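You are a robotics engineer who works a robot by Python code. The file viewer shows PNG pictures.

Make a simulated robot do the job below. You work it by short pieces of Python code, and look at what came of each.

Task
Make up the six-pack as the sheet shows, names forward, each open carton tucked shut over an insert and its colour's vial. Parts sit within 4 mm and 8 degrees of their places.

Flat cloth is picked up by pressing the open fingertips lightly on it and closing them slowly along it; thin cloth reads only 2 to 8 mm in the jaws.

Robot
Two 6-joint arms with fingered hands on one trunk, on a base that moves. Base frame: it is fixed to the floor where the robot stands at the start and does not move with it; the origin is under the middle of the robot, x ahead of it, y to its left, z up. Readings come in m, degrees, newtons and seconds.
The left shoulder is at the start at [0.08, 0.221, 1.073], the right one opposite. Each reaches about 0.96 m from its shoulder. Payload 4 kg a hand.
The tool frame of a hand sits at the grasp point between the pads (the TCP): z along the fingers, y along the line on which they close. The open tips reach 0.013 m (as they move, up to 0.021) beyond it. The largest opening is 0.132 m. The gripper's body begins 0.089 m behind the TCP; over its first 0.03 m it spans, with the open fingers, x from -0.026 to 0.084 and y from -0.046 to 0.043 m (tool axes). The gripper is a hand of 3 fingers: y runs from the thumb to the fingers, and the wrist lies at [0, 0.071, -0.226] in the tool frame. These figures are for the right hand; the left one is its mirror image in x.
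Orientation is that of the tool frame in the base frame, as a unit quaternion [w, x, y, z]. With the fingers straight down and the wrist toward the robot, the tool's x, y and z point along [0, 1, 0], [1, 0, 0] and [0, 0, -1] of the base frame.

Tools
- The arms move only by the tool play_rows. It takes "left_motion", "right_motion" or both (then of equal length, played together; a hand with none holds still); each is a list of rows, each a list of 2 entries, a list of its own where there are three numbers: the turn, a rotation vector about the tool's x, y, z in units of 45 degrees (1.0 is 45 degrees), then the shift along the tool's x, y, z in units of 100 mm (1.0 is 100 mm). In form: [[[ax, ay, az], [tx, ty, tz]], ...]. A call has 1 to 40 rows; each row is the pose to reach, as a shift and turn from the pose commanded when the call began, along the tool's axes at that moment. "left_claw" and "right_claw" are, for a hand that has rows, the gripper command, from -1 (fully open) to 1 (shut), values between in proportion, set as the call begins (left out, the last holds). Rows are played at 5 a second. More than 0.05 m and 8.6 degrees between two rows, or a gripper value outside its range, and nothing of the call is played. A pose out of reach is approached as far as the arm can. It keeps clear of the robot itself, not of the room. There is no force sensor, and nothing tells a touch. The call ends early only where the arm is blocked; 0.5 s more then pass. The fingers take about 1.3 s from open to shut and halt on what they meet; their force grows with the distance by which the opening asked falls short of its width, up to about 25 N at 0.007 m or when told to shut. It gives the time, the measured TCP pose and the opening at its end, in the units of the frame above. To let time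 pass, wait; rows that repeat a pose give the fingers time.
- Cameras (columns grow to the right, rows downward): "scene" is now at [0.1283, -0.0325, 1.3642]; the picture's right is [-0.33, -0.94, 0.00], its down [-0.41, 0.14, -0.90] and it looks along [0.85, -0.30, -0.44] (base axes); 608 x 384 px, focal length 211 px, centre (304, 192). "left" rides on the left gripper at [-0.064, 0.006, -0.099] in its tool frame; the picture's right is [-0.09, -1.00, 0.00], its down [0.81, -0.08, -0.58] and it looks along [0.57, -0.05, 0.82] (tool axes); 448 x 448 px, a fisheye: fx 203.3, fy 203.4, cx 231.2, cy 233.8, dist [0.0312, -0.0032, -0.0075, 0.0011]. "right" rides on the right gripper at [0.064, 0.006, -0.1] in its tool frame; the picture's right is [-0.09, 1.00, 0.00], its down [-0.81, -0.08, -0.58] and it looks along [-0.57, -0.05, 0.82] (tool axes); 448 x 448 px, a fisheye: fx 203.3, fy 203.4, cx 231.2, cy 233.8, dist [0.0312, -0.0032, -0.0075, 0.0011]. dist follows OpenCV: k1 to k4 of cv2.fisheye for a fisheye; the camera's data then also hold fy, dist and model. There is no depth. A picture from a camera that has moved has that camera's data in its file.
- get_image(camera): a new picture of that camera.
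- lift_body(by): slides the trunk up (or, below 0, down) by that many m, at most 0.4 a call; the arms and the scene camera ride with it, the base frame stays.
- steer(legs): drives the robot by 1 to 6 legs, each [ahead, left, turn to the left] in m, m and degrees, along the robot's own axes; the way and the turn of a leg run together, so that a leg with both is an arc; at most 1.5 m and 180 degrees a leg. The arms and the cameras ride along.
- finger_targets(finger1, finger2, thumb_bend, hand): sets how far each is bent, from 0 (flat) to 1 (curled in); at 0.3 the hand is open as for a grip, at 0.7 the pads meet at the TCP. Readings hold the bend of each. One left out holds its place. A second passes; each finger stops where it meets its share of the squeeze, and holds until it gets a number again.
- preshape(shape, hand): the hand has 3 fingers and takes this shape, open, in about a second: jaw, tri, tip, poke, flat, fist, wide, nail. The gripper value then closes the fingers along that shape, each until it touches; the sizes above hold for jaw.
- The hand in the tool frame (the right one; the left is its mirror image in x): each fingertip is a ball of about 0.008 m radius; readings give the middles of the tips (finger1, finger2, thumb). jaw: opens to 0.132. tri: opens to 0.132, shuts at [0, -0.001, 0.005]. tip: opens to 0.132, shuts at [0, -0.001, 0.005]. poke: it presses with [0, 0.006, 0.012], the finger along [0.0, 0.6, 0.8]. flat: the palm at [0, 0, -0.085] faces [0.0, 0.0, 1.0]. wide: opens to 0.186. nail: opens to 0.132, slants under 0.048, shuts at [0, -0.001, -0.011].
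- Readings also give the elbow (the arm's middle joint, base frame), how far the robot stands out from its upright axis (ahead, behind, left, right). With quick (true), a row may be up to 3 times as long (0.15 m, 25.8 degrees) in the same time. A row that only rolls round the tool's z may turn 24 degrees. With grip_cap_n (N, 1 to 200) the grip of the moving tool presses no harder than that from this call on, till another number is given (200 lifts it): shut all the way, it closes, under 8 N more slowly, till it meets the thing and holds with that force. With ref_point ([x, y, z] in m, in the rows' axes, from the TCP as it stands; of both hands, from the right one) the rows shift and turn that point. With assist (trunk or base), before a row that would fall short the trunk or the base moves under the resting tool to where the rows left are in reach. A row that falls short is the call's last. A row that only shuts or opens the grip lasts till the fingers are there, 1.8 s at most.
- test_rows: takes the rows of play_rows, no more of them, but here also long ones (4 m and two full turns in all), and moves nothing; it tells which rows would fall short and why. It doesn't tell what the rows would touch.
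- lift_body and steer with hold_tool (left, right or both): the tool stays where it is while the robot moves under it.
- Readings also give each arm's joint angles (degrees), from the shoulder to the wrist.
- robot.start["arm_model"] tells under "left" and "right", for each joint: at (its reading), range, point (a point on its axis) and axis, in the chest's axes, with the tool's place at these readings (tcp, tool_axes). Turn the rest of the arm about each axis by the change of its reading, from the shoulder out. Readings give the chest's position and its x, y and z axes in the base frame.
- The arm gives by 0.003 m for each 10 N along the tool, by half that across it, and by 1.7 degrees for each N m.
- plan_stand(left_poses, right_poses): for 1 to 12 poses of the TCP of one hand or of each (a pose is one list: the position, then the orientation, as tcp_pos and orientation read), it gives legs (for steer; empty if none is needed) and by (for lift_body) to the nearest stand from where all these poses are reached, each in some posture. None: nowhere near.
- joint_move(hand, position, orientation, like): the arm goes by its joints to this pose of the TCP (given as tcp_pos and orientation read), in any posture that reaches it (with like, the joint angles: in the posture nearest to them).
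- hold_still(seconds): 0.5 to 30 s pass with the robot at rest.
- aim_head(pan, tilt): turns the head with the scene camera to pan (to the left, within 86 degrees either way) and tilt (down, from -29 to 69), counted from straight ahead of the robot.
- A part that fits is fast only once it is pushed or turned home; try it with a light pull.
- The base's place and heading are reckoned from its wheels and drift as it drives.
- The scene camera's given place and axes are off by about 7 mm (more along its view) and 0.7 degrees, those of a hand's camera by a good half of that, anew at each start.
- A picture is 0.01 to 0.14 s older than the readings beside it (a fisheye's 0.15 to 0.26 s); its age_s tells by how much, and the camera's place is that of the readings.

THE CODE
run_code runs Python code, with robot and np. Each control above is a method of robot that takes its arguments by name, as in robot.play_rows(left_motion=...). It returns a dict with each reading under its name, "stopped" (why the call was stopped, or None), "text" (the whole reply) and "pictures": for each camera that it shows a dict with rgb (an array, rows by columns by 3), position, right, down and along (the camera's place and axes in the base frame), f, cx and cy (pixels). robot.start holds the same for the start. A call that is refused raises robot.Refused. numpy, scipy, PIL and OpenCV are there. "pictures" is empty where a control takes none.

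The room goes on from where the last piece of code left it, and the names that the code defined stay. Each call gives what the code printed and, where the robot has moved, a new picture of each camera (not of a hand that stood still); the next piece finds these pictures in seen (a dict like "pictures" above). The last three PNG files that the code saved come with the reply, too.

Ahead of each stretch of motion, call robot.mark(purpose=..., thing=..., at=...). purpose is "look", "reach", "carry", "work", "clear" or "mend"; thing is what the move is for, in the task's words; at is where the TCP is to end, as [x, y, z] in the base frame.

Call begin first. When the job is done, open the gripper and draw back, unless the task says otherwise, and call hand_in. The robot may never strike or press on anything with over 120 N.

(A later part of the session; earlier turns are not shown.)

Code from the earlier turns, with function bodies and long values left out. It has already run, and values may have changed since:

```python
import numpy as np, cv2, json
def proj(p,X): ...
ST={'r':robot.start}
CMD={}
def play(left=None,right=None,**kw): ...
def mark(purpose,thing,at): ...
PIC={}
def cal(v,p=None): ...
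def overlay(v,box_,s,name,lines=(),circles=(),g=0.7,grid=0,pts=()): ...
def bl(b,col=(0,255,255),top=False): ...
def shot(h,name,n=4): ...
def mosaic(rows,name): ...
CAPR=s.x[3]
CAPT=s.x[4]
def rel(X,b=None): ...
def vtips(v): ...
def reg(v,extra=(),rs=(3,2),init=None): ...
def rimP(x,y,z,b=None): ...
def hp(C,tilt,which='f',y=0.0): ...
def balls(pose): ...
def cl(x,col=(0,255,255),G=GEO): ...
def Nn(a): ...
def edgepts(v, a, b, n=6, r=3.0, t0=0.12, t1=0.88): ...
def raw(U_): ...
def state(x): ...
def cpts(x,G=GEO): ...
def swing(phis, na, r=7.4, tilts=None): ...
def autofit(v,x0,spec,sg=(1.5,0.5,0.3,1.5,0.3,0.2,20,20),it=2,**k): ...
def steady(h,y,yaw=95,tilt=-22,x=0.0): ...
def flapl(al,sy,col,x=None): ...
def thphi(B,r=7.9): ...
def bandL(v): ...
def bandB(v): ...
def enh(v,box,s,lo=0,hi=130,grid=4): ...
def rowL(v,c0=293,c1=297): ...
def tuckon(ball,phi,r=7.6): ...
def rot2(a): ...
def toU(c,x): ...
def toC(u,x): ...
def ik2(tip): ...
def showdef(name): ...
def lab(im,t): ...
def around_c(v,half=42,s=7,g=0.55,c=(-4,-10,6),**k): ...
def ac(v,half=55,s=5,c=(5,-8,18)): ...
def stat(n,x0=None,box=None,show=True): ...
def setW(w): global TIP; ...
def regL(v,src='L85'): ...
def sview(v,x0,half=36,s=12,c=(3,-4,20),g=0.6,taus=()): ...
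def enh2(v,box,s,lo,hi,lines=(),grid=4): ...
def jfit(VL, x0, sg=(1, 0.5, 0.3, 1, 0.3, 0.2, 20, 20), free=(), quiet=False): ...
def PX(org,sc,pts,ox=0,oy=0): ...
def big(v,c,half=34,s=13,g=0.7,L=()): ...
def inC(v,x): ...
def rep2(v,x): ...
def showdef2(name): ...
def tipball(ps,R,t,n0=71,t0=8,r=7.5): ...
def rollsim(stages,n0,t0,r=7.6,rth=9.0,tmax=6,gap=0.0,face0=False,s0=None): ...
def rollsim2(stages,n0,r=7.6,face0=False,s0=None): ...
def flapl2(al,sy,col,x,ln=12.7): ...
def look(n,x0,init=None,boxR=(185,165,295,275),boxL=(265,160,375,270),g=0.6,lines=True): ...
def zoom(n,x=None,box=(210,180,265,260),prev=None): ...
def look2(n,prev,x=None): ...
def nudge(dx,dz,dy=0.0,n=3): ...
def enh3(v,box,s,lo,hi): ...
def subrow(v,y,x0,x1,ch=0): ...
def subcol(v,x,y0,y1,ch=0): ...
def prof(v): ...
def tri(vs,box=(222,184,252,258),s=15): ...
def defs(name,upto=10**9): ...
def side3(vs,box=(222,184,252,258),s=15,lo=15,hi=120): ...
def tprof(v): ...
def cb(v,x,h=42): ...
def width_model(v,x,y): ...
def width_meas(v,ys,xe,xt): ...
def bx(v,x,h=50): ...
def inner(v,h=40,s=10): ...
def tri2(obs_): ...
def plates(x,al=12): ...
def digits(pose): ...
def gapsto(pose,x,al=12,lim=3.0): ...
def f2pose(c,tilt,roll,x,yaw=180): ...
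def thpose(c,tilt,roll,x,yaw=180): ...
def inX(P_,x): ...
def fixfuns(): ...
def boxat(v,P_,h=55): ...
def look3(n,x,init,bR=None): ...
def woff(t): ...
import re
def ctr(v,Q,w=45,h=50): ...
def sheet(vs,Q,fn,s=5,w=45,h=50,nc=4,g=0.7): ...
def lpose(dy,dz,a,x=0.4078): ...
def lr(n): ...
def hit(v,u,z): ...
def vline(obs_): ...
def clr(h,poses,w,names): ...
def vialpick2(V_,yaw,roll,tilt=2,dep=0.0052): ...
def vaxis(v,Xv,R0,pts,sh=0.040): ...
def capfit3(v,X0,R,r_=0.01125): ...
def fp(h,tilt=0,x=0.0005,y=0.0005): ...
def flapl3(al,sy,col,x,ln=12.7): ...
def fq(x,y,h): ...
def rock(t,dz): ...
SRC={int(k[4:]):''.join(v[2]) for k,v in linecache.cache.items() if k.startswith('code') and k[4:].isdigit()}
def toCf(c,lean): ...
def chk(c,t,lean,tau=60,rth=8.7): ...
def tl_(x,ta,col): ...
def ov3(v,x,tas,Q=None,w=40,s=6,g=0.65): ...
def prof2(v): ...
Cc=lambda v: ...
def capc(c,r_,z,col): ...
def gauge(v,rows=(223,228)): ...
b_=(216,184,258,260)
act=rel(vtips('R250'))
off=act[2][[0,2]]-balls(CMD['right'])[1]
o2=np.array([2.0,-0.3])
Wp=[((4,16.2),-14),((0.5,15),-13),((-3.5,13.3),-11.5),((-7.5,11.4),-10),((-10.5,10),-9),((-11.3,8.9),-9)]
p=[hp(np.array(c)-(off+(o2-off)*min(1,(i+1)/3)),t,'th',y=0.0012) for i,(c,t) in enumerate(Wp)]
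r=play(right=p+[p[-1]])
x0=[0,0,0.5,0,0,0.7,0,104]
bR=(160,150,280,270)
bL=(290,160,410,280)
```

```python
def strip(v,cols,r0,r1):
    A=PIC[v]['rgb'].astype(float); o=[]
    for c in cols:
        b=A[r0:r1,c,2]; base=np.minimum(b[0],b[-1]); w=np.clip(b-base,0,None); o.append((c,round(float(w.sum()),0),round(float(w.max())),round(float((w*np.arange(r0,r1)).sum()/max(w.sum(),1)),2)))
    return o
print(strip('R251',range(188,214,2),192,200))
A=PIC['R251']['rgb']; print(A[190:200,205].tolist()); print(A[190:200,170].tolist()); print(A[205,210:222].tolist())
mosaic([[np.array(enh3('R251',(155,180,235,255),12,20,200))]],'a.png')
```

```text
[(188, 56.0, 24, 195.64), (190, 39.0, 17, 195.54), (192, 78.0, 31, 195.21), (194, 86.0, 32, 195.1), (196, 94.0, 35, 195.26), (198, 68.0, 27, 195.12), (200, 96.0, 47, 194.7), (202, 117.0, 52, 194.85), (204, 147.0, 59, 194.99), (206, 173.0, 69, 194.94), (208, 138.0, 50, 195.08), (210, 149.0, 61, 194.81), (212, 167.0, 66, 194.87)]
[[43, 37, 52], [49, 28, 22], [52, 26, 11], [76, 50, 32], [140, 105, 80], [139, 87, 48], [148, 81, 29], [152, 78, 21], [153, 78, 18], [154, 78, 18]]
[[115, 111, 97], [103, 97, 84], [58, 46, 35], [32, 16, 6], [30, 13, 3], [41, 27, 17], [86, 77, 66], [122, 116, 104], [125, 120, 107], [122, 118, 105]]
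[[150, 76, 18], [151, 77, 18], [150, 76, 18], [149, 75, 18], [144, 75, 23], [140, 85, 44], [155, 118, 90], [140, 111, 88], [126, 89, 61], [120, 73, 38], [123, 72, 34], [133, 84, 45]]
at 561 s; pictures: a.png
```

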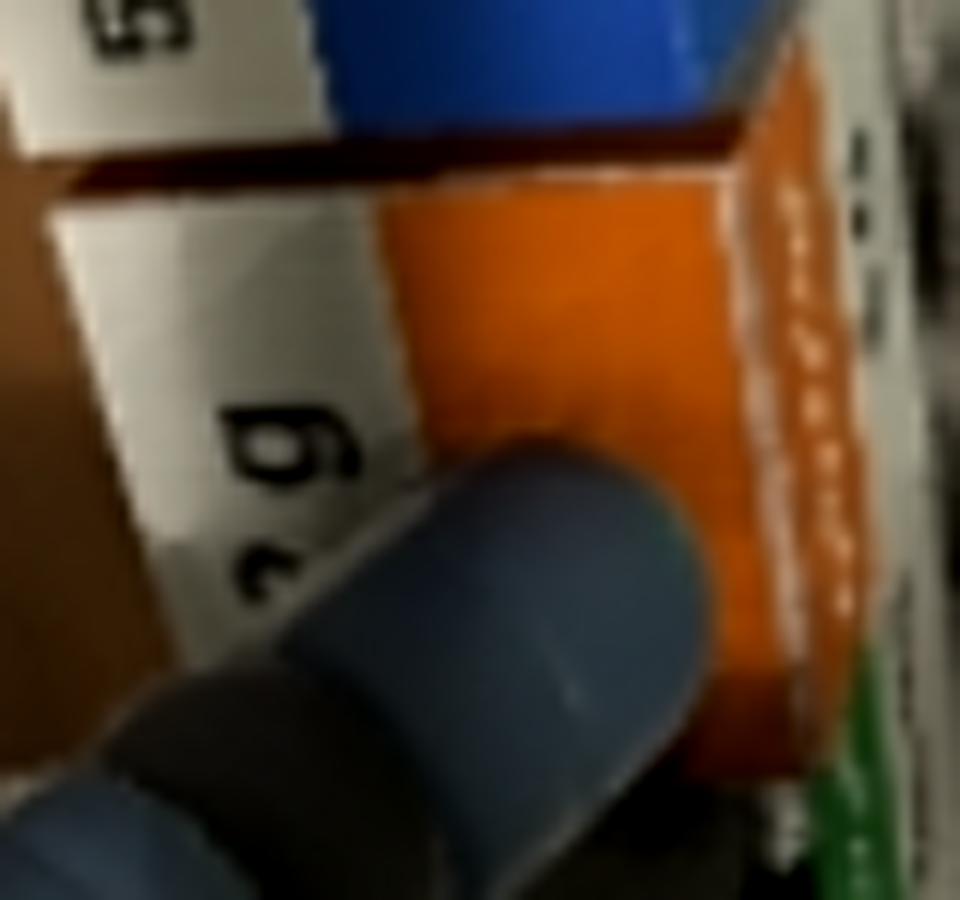

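```python
def edgeview(v,b,w=8,s=14):
    A,B=proj(cal(v),rimP(0.020,-0.019,0,b))[0],proj(cal(v),rimP(-0.023,-0.019,0,b))[0]
    x0=int(A[0])-4; y0=int((A[1]+B[1])/2)-w; im=enh3(v,(x0,y0,x0+70,y0+2*w+2),s,10,190)
    from PIL import ImageDraw
    ImageDraw.Draw(im).text((5,5),v,fill=(255,255,0)); return np.array(im)
vs=[('R94','s3c'),('R153','s3c'),('R99','s3c'),('R101','s3c'),('R141','s3c'),('R155','s3c'),('R190','s3c'),('R193','s3c'),('R100','s3c'),('R251','s4c'),('R115','s3c'),('R118','s3c')]
mosaic([[edgeview(*vs[i]),edgeview(*vs[i+1])] for i in range(0,12,2)],'a.png')
```

```text
at 561 s; pictures: a.png
```

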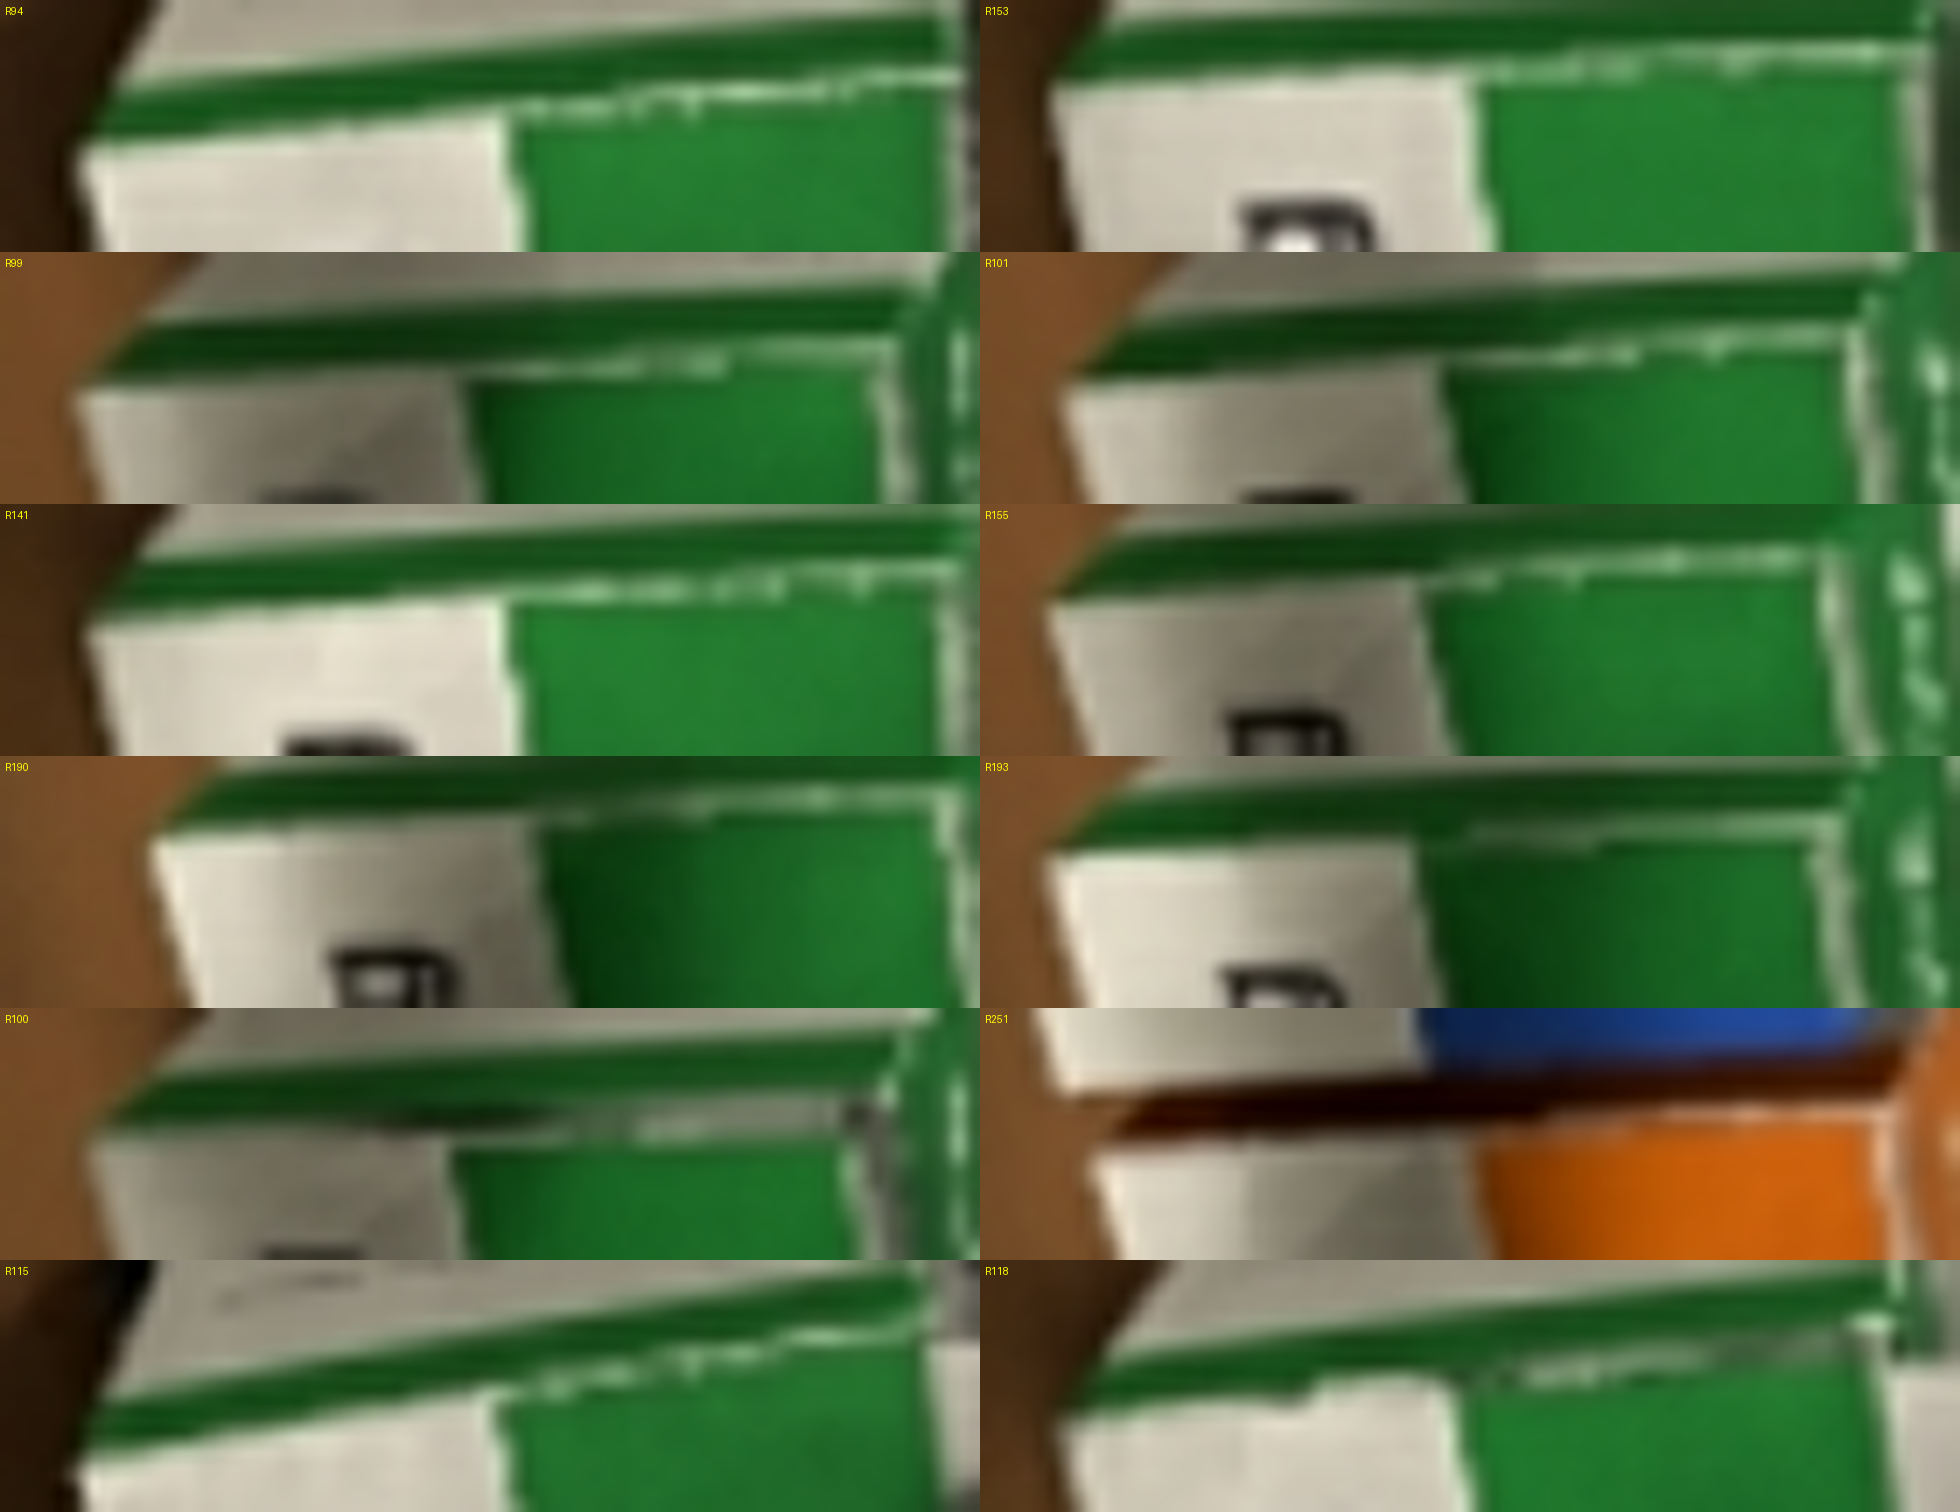

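```python
P,T=CMD['right']
mark('work','lid of the orange carton',P)
r=play(right=[(P+[0,0,-0.0016],T),(P+[0,0,-0.0032],T),(P+[0,0,-0.0032],T),(P+[0,0,-0.0032],T)])
shot('right','R252',16); reg('R252',init='R251'); print(rel(vtips('R252')))
r=play(right=[(P+[0,0,0.0],T),(P+[0,0,0.003],T),(P+[0.0005,0,0.0055],T),(P+[0.0005,0,0.0055],T)])
shot('right','R253',16); shot('left','L253',8); reg('R253',init='R251'); print(rel(vtips('R253')))
mosaic([[np.array(enh3(v,(155,180,235,255),8,20,200)) for v in('R251','R252','R253')]],'a.png')
```

```text
t 562.6 stopped None chest [0.2769, -0.0032, 1.4711]
  right [ 0.3801 -0.1385  0.9075] err mm [ 1.  -2.3  4.9] deg 0.8 w 0.0208 q [-23.9, -26.8, 0.0, 122.9, -23.3, -51.3, -148.8]
R252 t0=-2.8(0.2) r0=-0.0(0.1) t1=0.2(0.2) r1=0.2(0.1) t2=-0.3(0.1) r2=-0.1(0.1)
[[-41.4 -13.4   3.6]
 [-41.7  11.1   3.5]
 [ -9.3  -0.5  11.3]]
t 564.0 stopped None chest [0.2772, -0.0037, 1.4711]
  right [ 0.379  -0.1394  0.9106] err mm [-0.6 -3.2 -0.7] deg 0.2 w 0.0198 q [-23.7, -26.6, 0.0, 123.6, -22.4, -52.7, -149.7]
R253 t0=-2.0(0.2) r0=0.0(0.1) t1=0.1(0.2) r1=0.3(0.1) t2=0.1(0.2) r2=-0.1(0.1)
[[-42.5 -13.6   7.7]
 [-42.8  10.9   7.6]
 [-11.   -1.6  15. ]]
at 564 s; pictures: scene, a.png
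```

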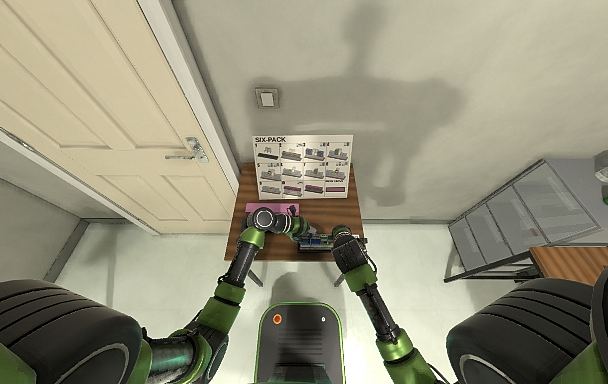

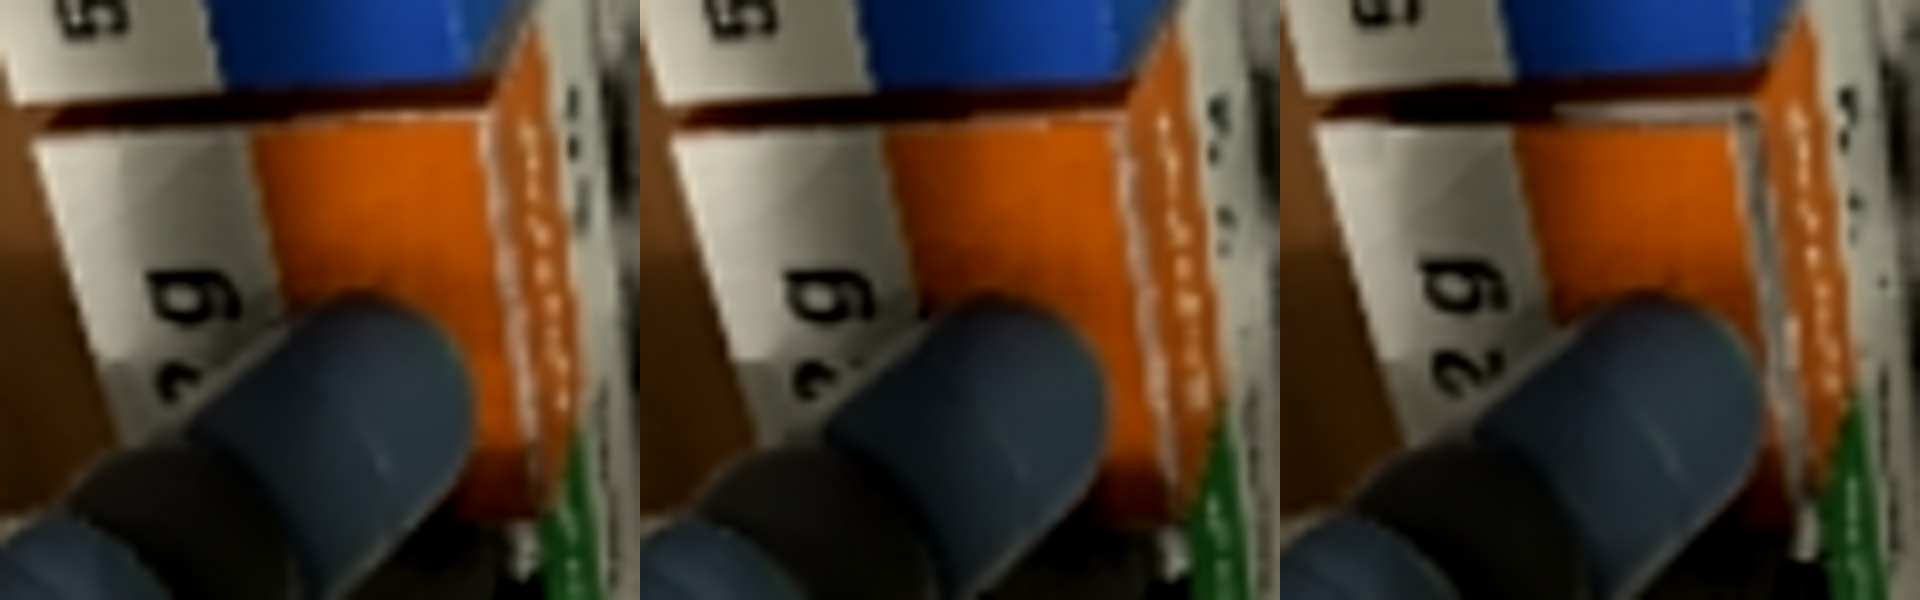

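```python
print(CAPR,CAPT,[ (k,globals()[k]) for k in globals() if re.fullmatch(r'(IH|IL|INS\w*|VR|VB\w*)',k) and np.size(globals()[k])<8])
def capc(c,r_,z,col,b='s4c'): 
    a=np.linspace(0,2*np.pi,25); Q=[rimP((c[0]+r_*np.cos(t))/1000,(c[1]+r_*np.sin(t))/1000,z/1000,b) for t in a]; return [(Q[i],Q[i+1],col) for i in range(24)]
ims=[]
for v,b in(('L225','s4b'),('L226','s4b'),('L56','s3b'),('L60','s3b')):
    L=capc((0,0),CAPR*1000,-1.5,(0,255,255),b)+capc((0,0),CAPR*1000,-6.7,(255,0,255),b)+bl(b,top=True)
    u=proj(cal(v),rimP(0,0,0,b))[0]; bx=(int(u[0])-40,int(u[1])-45,int(u[0])+40,int(u[1])+45)
    ims.append([overlay(v,bx,6,None,L,g=0.55),overlay(v,bx,6,None,g=0.5)]); print(v,rel(cal(v)['position'],b))
mosaic([[i[0] for i in ims],[i[1] for i in ims]],'a.png')
sheet(['R77','R78','R79','R82','R85','R86','R87','R145'],rimP(0,0,0.0,'s3c'),'b.png',s=6,w=40,h=40,g=0.55)
```

```text
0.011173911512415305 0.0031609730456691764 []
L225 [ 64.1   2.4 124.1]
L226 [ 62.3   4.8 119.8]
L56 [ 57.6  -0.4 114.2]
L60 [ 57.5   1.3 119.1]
at 564 s; pictures: a.png, b.png
```

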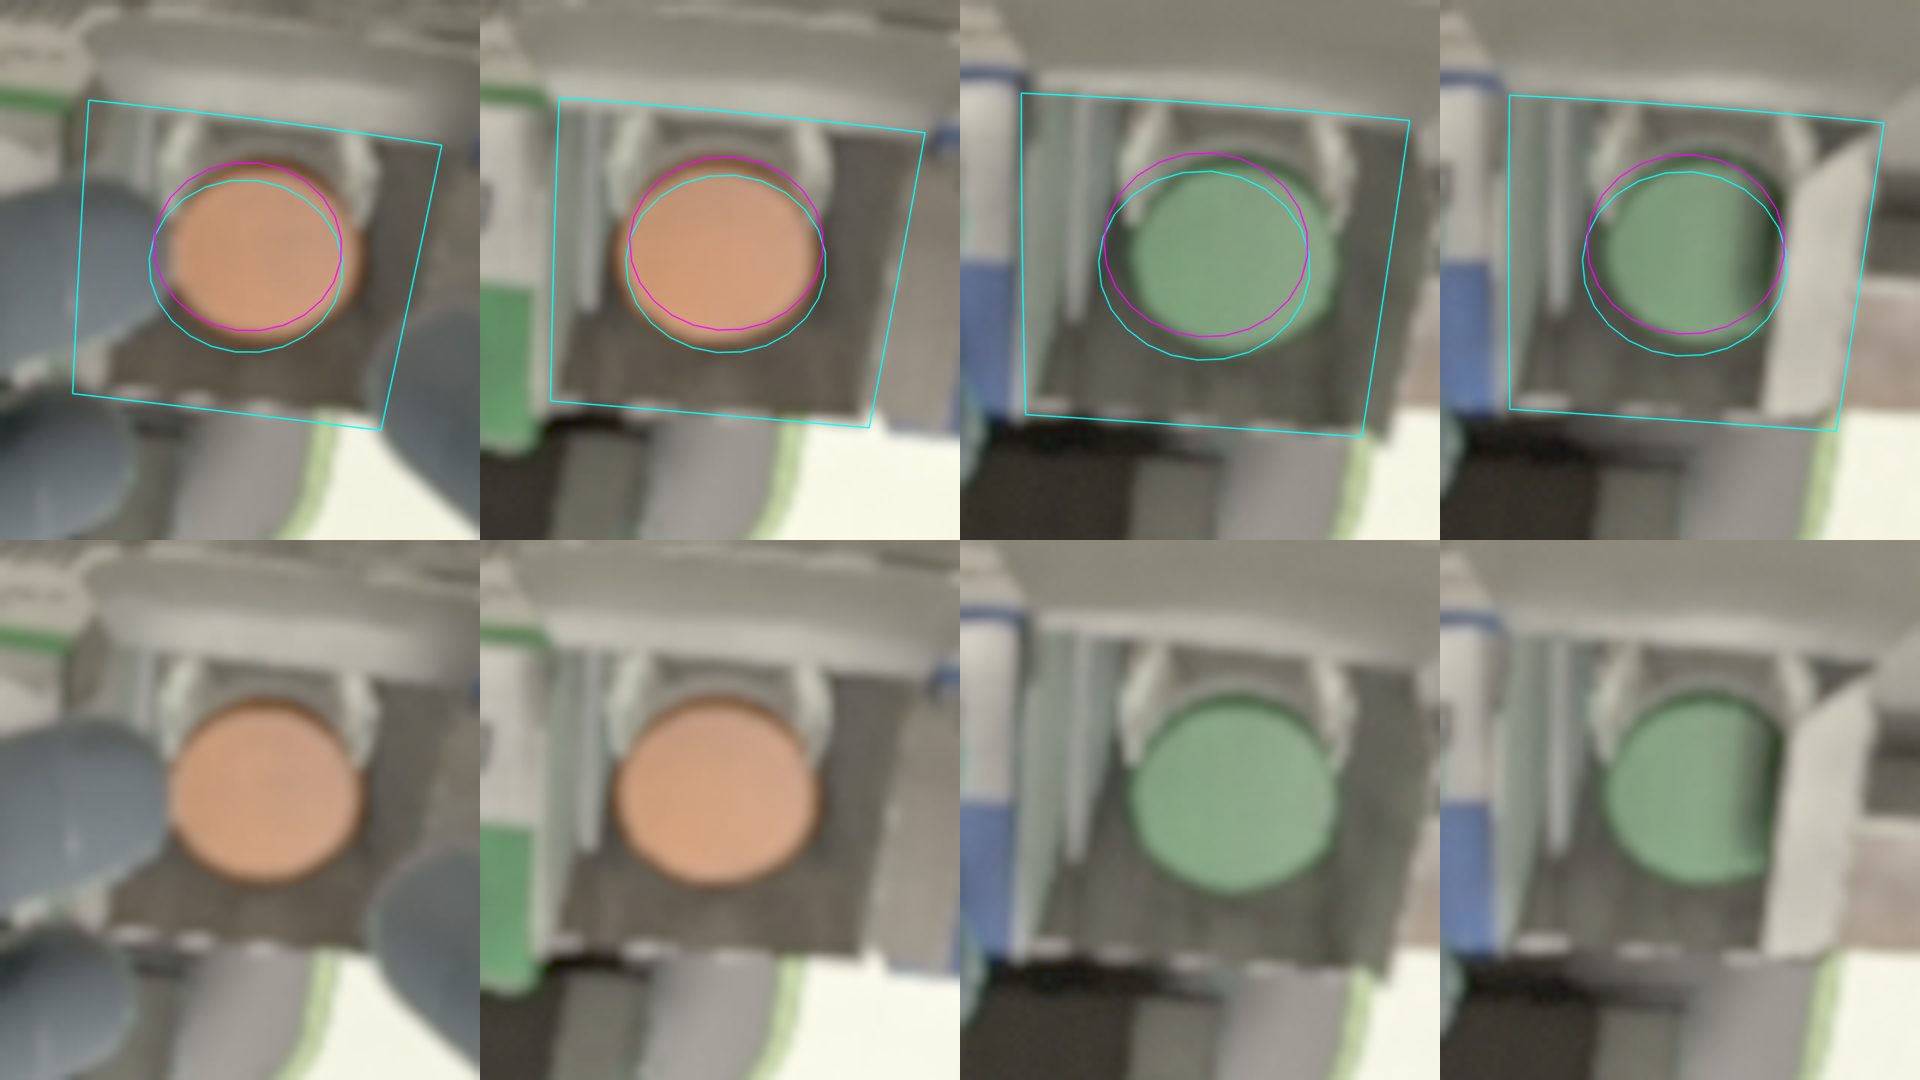

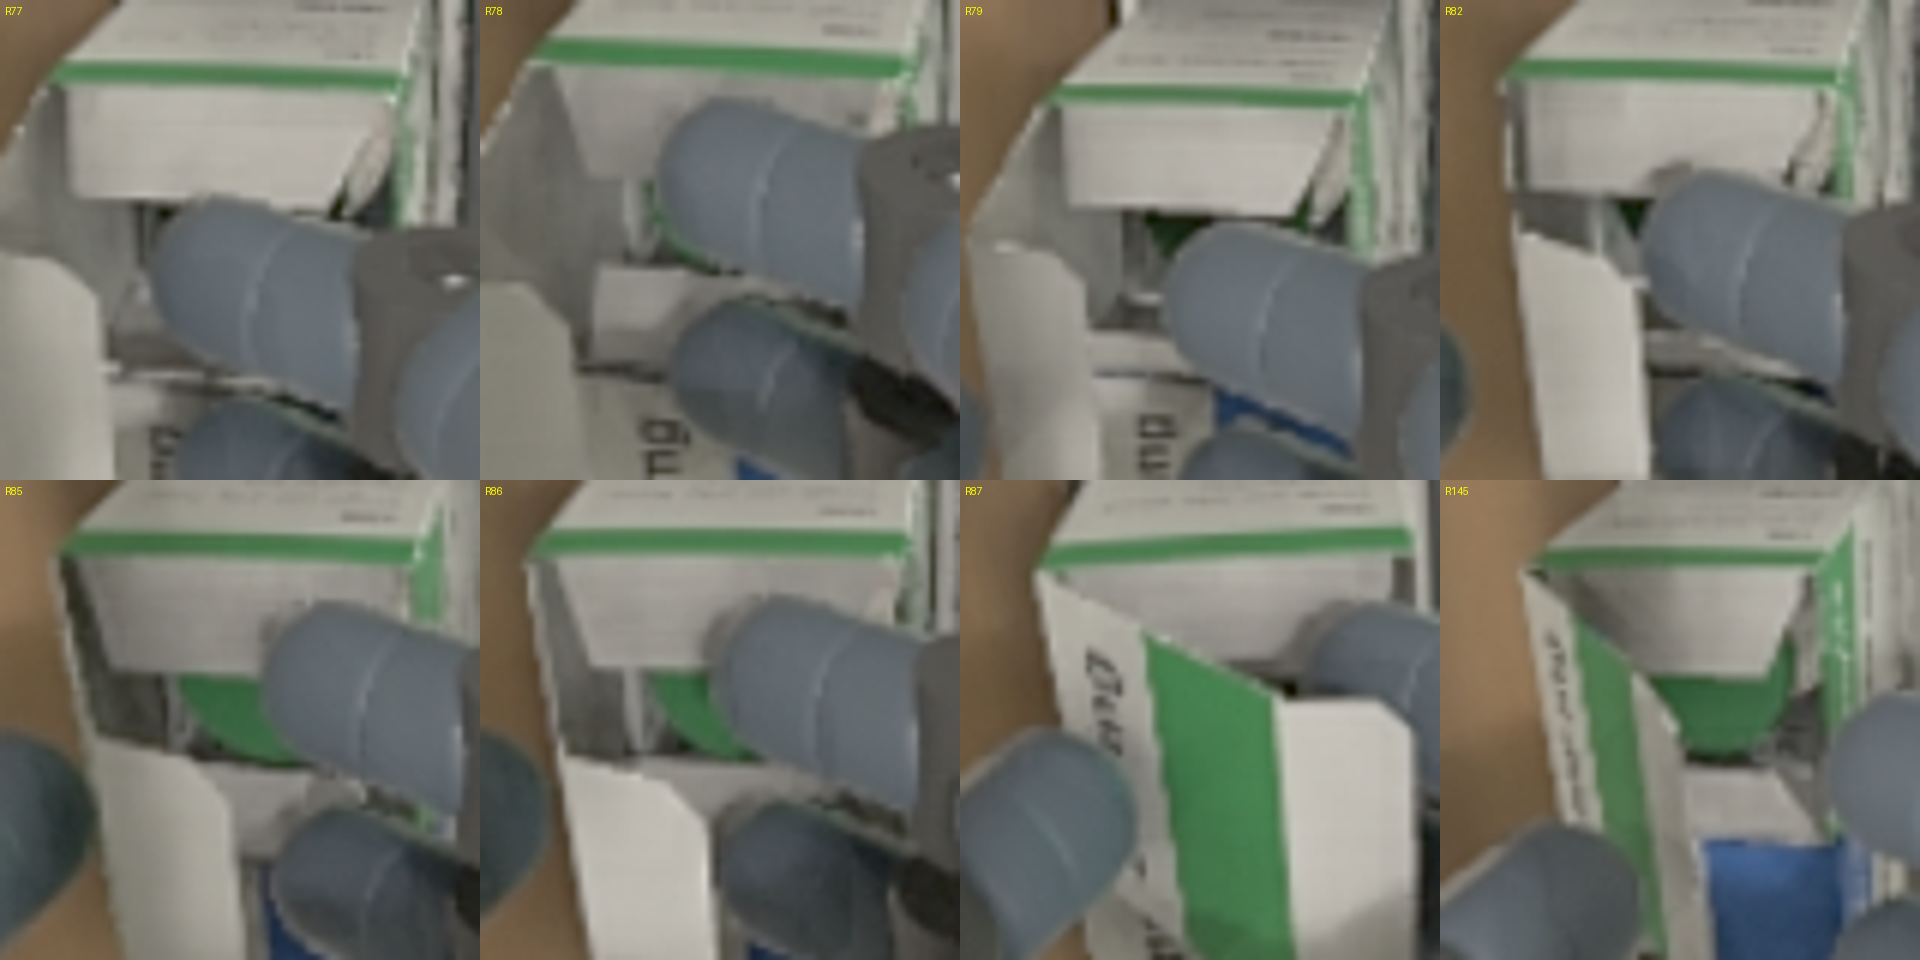

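```python
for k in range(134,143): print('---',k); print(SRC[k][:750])
sheet(['R%d'%n for n in range(66,78)],rimP(0.018,0,0.036,'s3c'),'a.png',s=6,w=40,h=48)
```

```text
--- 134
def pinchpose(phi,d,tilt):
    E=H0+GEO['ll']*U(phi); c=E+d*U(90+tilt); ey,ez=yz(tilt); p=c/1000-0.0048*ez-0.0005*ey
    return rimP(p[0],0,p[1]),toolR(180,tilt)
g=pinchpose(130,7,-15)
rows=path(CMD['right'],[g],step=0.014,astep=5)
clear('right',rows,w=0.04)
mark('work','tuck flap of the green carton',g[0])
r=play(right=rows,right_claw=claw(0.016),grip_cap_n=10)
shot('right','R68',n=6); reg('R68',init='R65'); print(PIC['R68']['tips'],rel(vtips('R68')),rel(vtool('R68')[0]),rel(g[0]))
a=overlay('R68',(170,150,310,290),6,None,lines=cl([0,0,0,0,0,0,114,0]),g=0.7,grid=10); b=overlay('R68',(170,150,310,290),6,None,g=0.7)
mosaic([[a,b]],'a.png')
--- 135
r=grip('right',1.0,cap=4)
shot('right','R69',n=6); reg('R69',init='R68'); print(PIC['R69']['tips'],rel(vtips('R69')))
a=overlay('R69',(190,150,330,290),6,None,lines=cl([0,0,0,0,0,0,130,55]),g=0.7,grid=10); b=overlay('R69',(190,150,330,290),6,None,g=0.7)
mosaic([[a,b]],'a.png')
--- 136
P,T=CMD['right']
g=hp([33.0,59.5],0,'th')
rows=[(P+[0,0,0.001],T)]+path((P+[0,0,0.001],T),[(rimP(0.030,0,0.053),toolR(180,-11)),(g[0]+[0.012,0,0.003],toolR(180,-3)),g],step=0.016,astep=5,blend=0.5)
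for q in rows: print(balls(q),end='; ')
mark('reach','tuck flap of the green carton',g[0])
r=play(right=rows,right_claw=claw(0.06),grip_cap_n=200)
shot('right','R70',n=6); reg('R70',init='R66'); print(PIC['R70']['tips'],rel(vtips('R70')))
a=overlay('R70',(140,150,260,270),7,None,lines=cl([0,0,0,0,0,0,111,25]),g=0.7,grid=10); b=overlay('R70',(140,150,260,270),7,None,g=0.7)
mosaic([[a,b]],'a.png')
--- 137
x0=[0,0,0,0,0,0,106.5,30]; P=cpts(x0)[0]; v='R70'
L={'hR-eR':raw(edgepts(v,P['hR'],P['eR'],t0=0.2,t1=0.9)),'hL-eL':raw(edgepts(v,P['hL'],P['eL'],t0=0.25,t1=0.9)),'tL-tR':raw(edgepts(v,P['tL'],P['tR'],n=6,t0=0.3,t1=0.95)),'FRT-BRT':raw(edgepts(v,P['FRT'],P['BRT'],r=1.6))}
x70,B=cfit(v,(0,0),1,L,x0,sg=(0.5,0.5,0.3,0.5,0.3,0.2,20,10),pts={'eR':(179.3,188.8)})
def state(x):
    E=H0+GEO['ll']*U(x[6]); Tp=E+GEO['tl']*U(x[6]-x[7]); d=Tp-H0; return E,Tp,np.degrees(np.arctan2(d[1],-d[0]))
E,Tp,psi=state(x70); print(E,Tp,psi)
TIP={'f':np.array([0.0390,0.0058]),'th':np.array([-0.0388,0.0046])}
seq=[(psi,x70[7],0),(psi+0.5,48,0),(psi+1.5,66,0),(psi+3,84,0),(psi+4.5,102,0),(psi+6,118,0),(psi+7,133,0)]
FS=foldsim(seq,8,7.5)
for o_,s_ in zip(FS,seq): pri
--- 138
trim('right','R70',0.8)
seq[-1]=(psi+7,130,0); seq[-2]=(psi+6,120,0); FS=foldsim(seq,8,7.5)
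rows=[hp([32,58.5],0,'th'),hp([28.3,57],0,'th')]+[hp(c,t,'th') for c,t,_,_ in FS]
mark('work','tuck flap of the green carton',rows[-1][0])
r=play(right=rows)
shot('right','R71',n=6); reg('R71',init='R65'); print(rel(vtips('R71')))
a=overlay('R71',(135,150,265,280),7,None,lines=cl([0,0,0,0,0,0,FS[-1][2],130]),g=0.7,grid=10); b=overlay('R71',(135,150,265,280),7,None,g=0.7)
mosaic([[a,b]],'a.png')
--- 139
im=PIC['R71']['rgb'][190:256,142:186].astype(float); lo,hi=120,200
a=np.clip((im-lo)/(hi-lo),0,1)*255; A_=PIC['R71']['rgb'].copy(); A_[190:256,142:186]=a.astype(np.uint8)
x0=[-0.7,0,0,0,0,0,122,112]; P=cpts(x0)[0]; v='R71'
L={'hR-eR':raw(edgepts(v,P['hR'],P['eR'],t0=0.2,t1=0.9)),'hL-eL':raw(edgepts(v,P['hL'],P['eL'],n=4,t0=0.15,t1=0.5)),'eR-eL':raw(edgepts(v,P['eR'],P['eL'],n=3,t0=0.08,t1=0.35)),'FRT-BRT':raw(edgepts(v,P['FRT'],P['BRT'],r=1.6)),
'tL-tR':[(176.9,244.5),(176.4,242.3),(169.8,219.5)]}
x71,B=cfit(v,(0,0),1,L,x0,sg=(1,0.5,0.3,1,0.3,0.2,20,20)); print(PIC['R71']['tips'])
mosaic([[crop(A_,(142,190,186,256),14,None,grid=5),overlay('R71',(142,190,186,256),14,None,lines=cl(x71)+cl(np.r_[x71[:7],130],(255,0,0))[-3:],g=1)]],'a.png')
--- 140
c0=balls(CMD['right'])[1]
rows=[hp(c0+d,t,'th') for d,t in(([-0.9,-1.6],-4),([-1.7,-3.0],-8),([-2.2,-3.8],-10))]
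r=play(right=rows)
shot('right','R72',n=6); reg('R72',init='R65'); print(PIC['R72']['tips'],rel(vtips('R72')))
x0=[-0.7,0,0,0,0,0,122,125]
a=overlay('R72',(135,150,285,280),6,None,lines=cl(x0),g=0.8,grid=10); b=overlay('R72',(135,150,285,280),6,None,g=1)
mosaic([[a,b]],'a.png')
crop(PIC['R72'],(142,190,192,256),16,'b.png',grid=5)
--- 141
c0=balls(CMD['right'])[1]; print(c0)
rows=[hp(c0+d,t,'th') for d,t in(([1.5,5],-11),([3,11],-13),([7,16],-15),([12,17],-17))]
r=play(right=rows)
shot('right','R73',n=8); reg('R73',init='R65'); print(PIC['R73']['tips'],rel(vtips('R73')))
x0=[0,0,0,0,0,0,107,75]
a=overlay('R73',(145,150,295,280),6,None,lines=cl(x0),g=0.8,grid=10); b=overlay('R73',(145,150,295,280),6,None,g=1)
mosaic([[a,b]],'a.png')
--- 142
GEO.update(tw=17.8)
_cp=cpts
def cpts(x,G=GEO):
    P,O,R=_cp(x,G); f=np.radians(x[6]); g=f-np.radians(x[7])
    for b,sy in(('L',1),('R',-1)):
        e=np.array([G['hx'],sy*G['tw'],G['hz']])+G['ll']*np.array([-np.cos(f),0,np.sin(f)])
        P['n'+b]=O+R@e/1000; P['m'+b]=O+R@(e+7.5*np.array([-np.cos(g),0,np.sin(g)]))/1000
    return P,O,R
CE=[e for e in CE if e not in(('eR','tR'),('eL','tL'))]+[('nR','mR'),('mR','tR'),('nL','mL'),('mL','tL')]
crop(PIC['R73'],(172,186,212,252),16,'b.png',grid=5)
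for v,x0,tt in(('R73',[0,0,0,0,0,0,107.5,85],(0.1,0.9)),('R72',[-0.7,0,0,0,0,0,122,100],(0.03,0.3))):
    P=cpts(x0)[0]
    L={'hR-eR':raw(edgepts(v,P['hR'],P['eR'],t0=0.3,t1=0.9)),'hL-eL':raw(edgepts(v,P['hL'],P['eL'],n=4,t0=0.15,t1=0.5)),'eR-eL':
at 564 s; pictures: a.png
```

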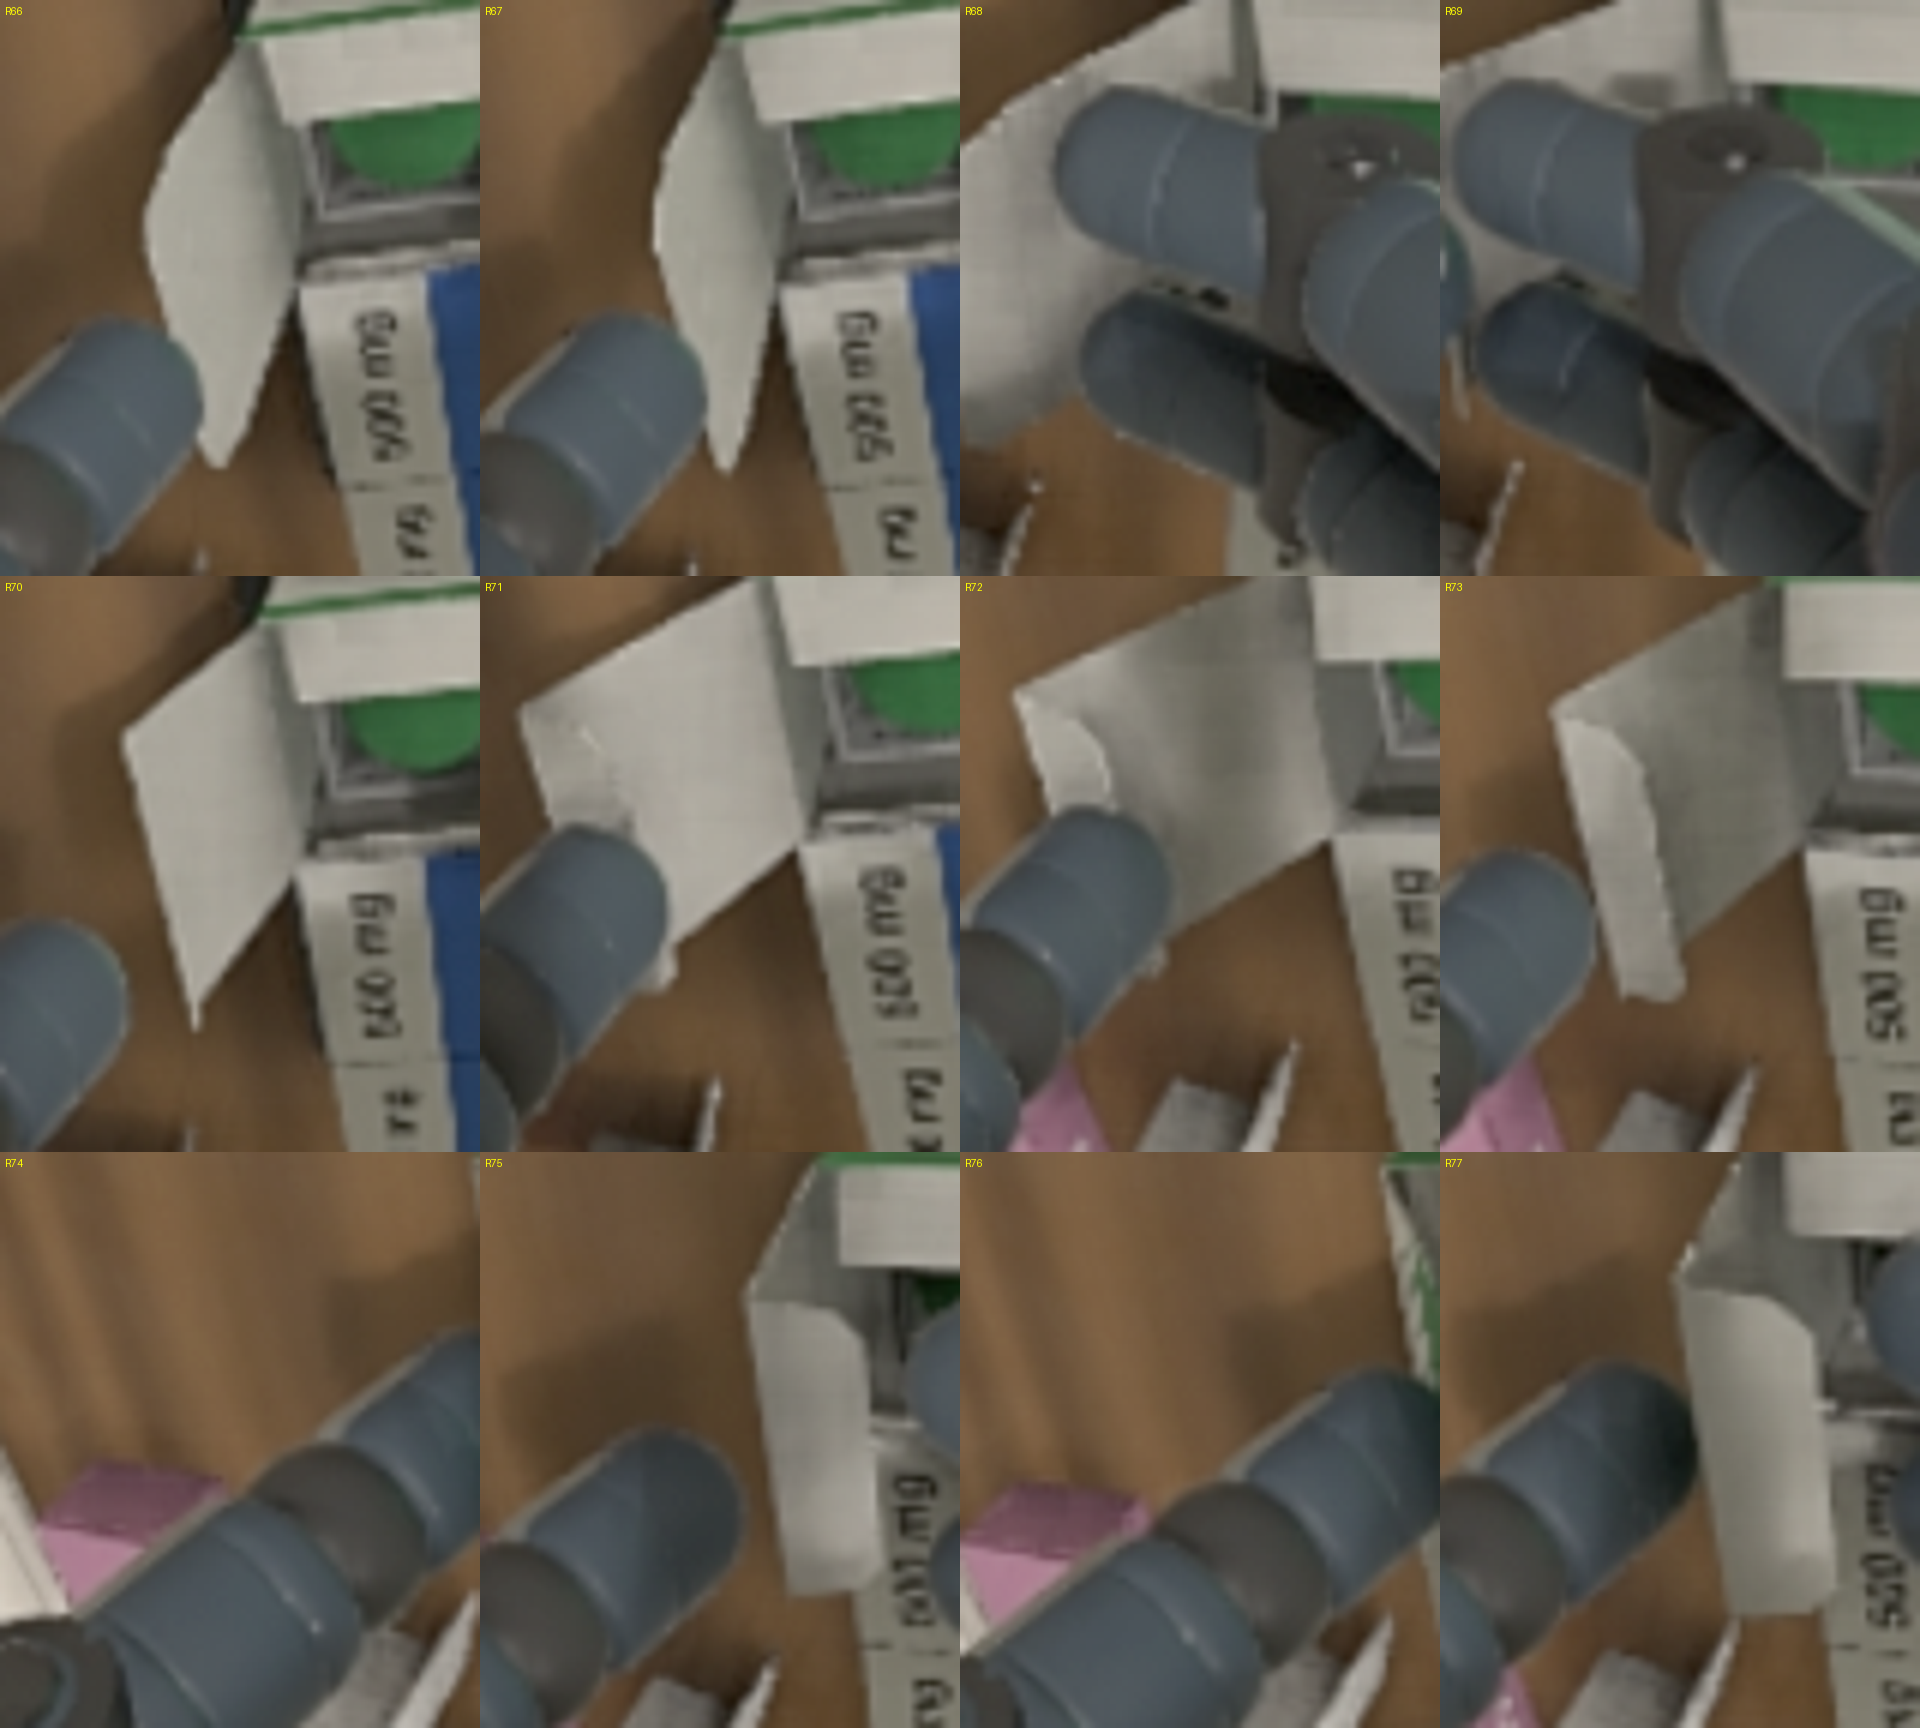

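```python
CUR='s3c'
for n in(71,72,73,75,77,79,82,83,84,85,86,87,88):
    if 'x%d'%n in globals(): print(n,np.round(globals()['x%d'%n],1))
def ov4(v,x,tas,w=26,h=38,s=9):
    P=cpts(x)[0]; c=(P['eR']+P['eL'])/2; u=proj(cal(v),c)[0]; b=(int(u[0])-w+8,int(u[1])-h,int(u[0])+w+8,int(u[1])+h)
    L=[(P['eR'],P['eL'],(0,255,255)),(P['hR'],P['eR'],(0,255,255)),(P['hL'],P['eL'],(0,255,255))]
    for ta,col in zip(tas,((255,0,0),(0,255,0),(0,0,255))): L+=tl_(x,ta,col)
    return [overlay(v,b,s,None,L,g=1.0),np.array(enh3(v,b,s,70,200))]
XX={}
for v,x0 in(('R71',[-0.7,0,0,0,0,0,122,100]),('R72',[-0.7,0,0,0,0,0,122,100]),('R73',[0,0,0,0,0,0,107.5,88]),('R75',[0,0,0,0,0,0,85,88])):
    x=np.array(x0,float)
    for it in range(2):
        P=cpts(x)[0]
        L={'hR-eR':raw(edgepts(v,P['hR'],P['eR'],t0=0.3,t1=0.9)),'eR-eL':raw(edgepts(v,P['eR'],P['eL'],n=4,t0=0.06,t1=0.33)),'FRT-BRT':raw(edgepts(v,P['FRT'],P['BRT'],r=1.6))}
        if v!='R75': L['hL-eL']=raw(edgepts(v,P['hL'],P['eL'],n=4,t0=0.15,t1=0.5))
        x=jfit({v:{k:[tuple(q) for q in u] for k,u in L.items() if len(u)}},x,sg=(1,0.7,0.4,1,0.4,0.3,20,0.1))
    XX[v]=x
I=[ov4(v,XX[v],(75,90,105)) for v in XX]
mosaic([[i[0] for i in I],[i[1] for i in I]],'a.png')
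CUR='s4c'
```

```text
71 [ -0.7  -0.1   0.   -0.3   0.1   0.  122.8  99.7]
72 [ -0.6  -0.1   0.1  -0.2   0.1   0.  122.4 101.1]
73 [  0.9   0.   -0.1   0.5   0.   -0.1 106.4  85. ]
75 [-0.2  0.2  0.  -0.3  0.2  0.  81.4 77.6]
83 [  0.8  -0.5   0.    1.   -0.   -0.   67.3 117.3]
84 [-6.  -0.3  1.6 -6.9 -0.9  0.3 61.9 91.8]
dx=-1.0(0.5) dy=0.3(0.2) dz=0.1(0.4) pitch=-0.3(0.9) yaw=0.1(0.3) roll=0.0(0.3) phi=122.6(1.7) tau=100.0(0.1) {}
dx=-1.0(0.5) dy=0.3(0.2) dz=0.2(0.4) pitch=-0.3(0.9) yaw=0.1(0.3) roll=0.1(0.3) phi=122.6(1.6) tau=100.0(0.1) {}
dx=-1.0(0.5) dy=0.3(0.2) dz=0.2(0.4) pitch=-0.2(0.8) yaw=0.1(0.3) roll=0.0(0.3) phi=122.4(1.9) tau=100.0(0.1) {}
dx=-1.0(0.5) dy=0.3(0.2) dz=0.3(0.4) pitch=-0.2(0.8) yaw=0.1(0.3) roll=0.1(0.3) phi=122.5(1.8) tau=100.0(0.1) {}
dx=0.5(0.5) dy=0.3(0.2) dz=0.1(0.4) pitch=0.3(0.9) yaw=-0.0(0.3) roll=0.1(0.3) phi=106.5(1.3) tau=88.0(0.1) {}
dx=0.6(0.5) dy=0.4(0.2) dz=0.2(0.4) pitch=0.5(0.9) yaw=-0.0(0.3) roll=0.2(0.3) phi=106.0(1.3) tau=88.0(0.1) {}
dx=-0.7(0.5) dy=0.6(0.2) dz=0.1(0.4) pitch=-0.5(1.0) yaw=0.1(0.4) roll=-0.1(0.3) phi=83.4(1.1) tau=88.0(0.1) {}
dx=-0.1(0.4) dy=0.6(0.2) dz=0.1(0.4) pitch=-0.6(0.9) yaw=0.2(0.4) roll=-0.1(0.3) phi=81.0(1.0) tau=88.0(0.1) {}
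at 564 s; pictures: a.png
```

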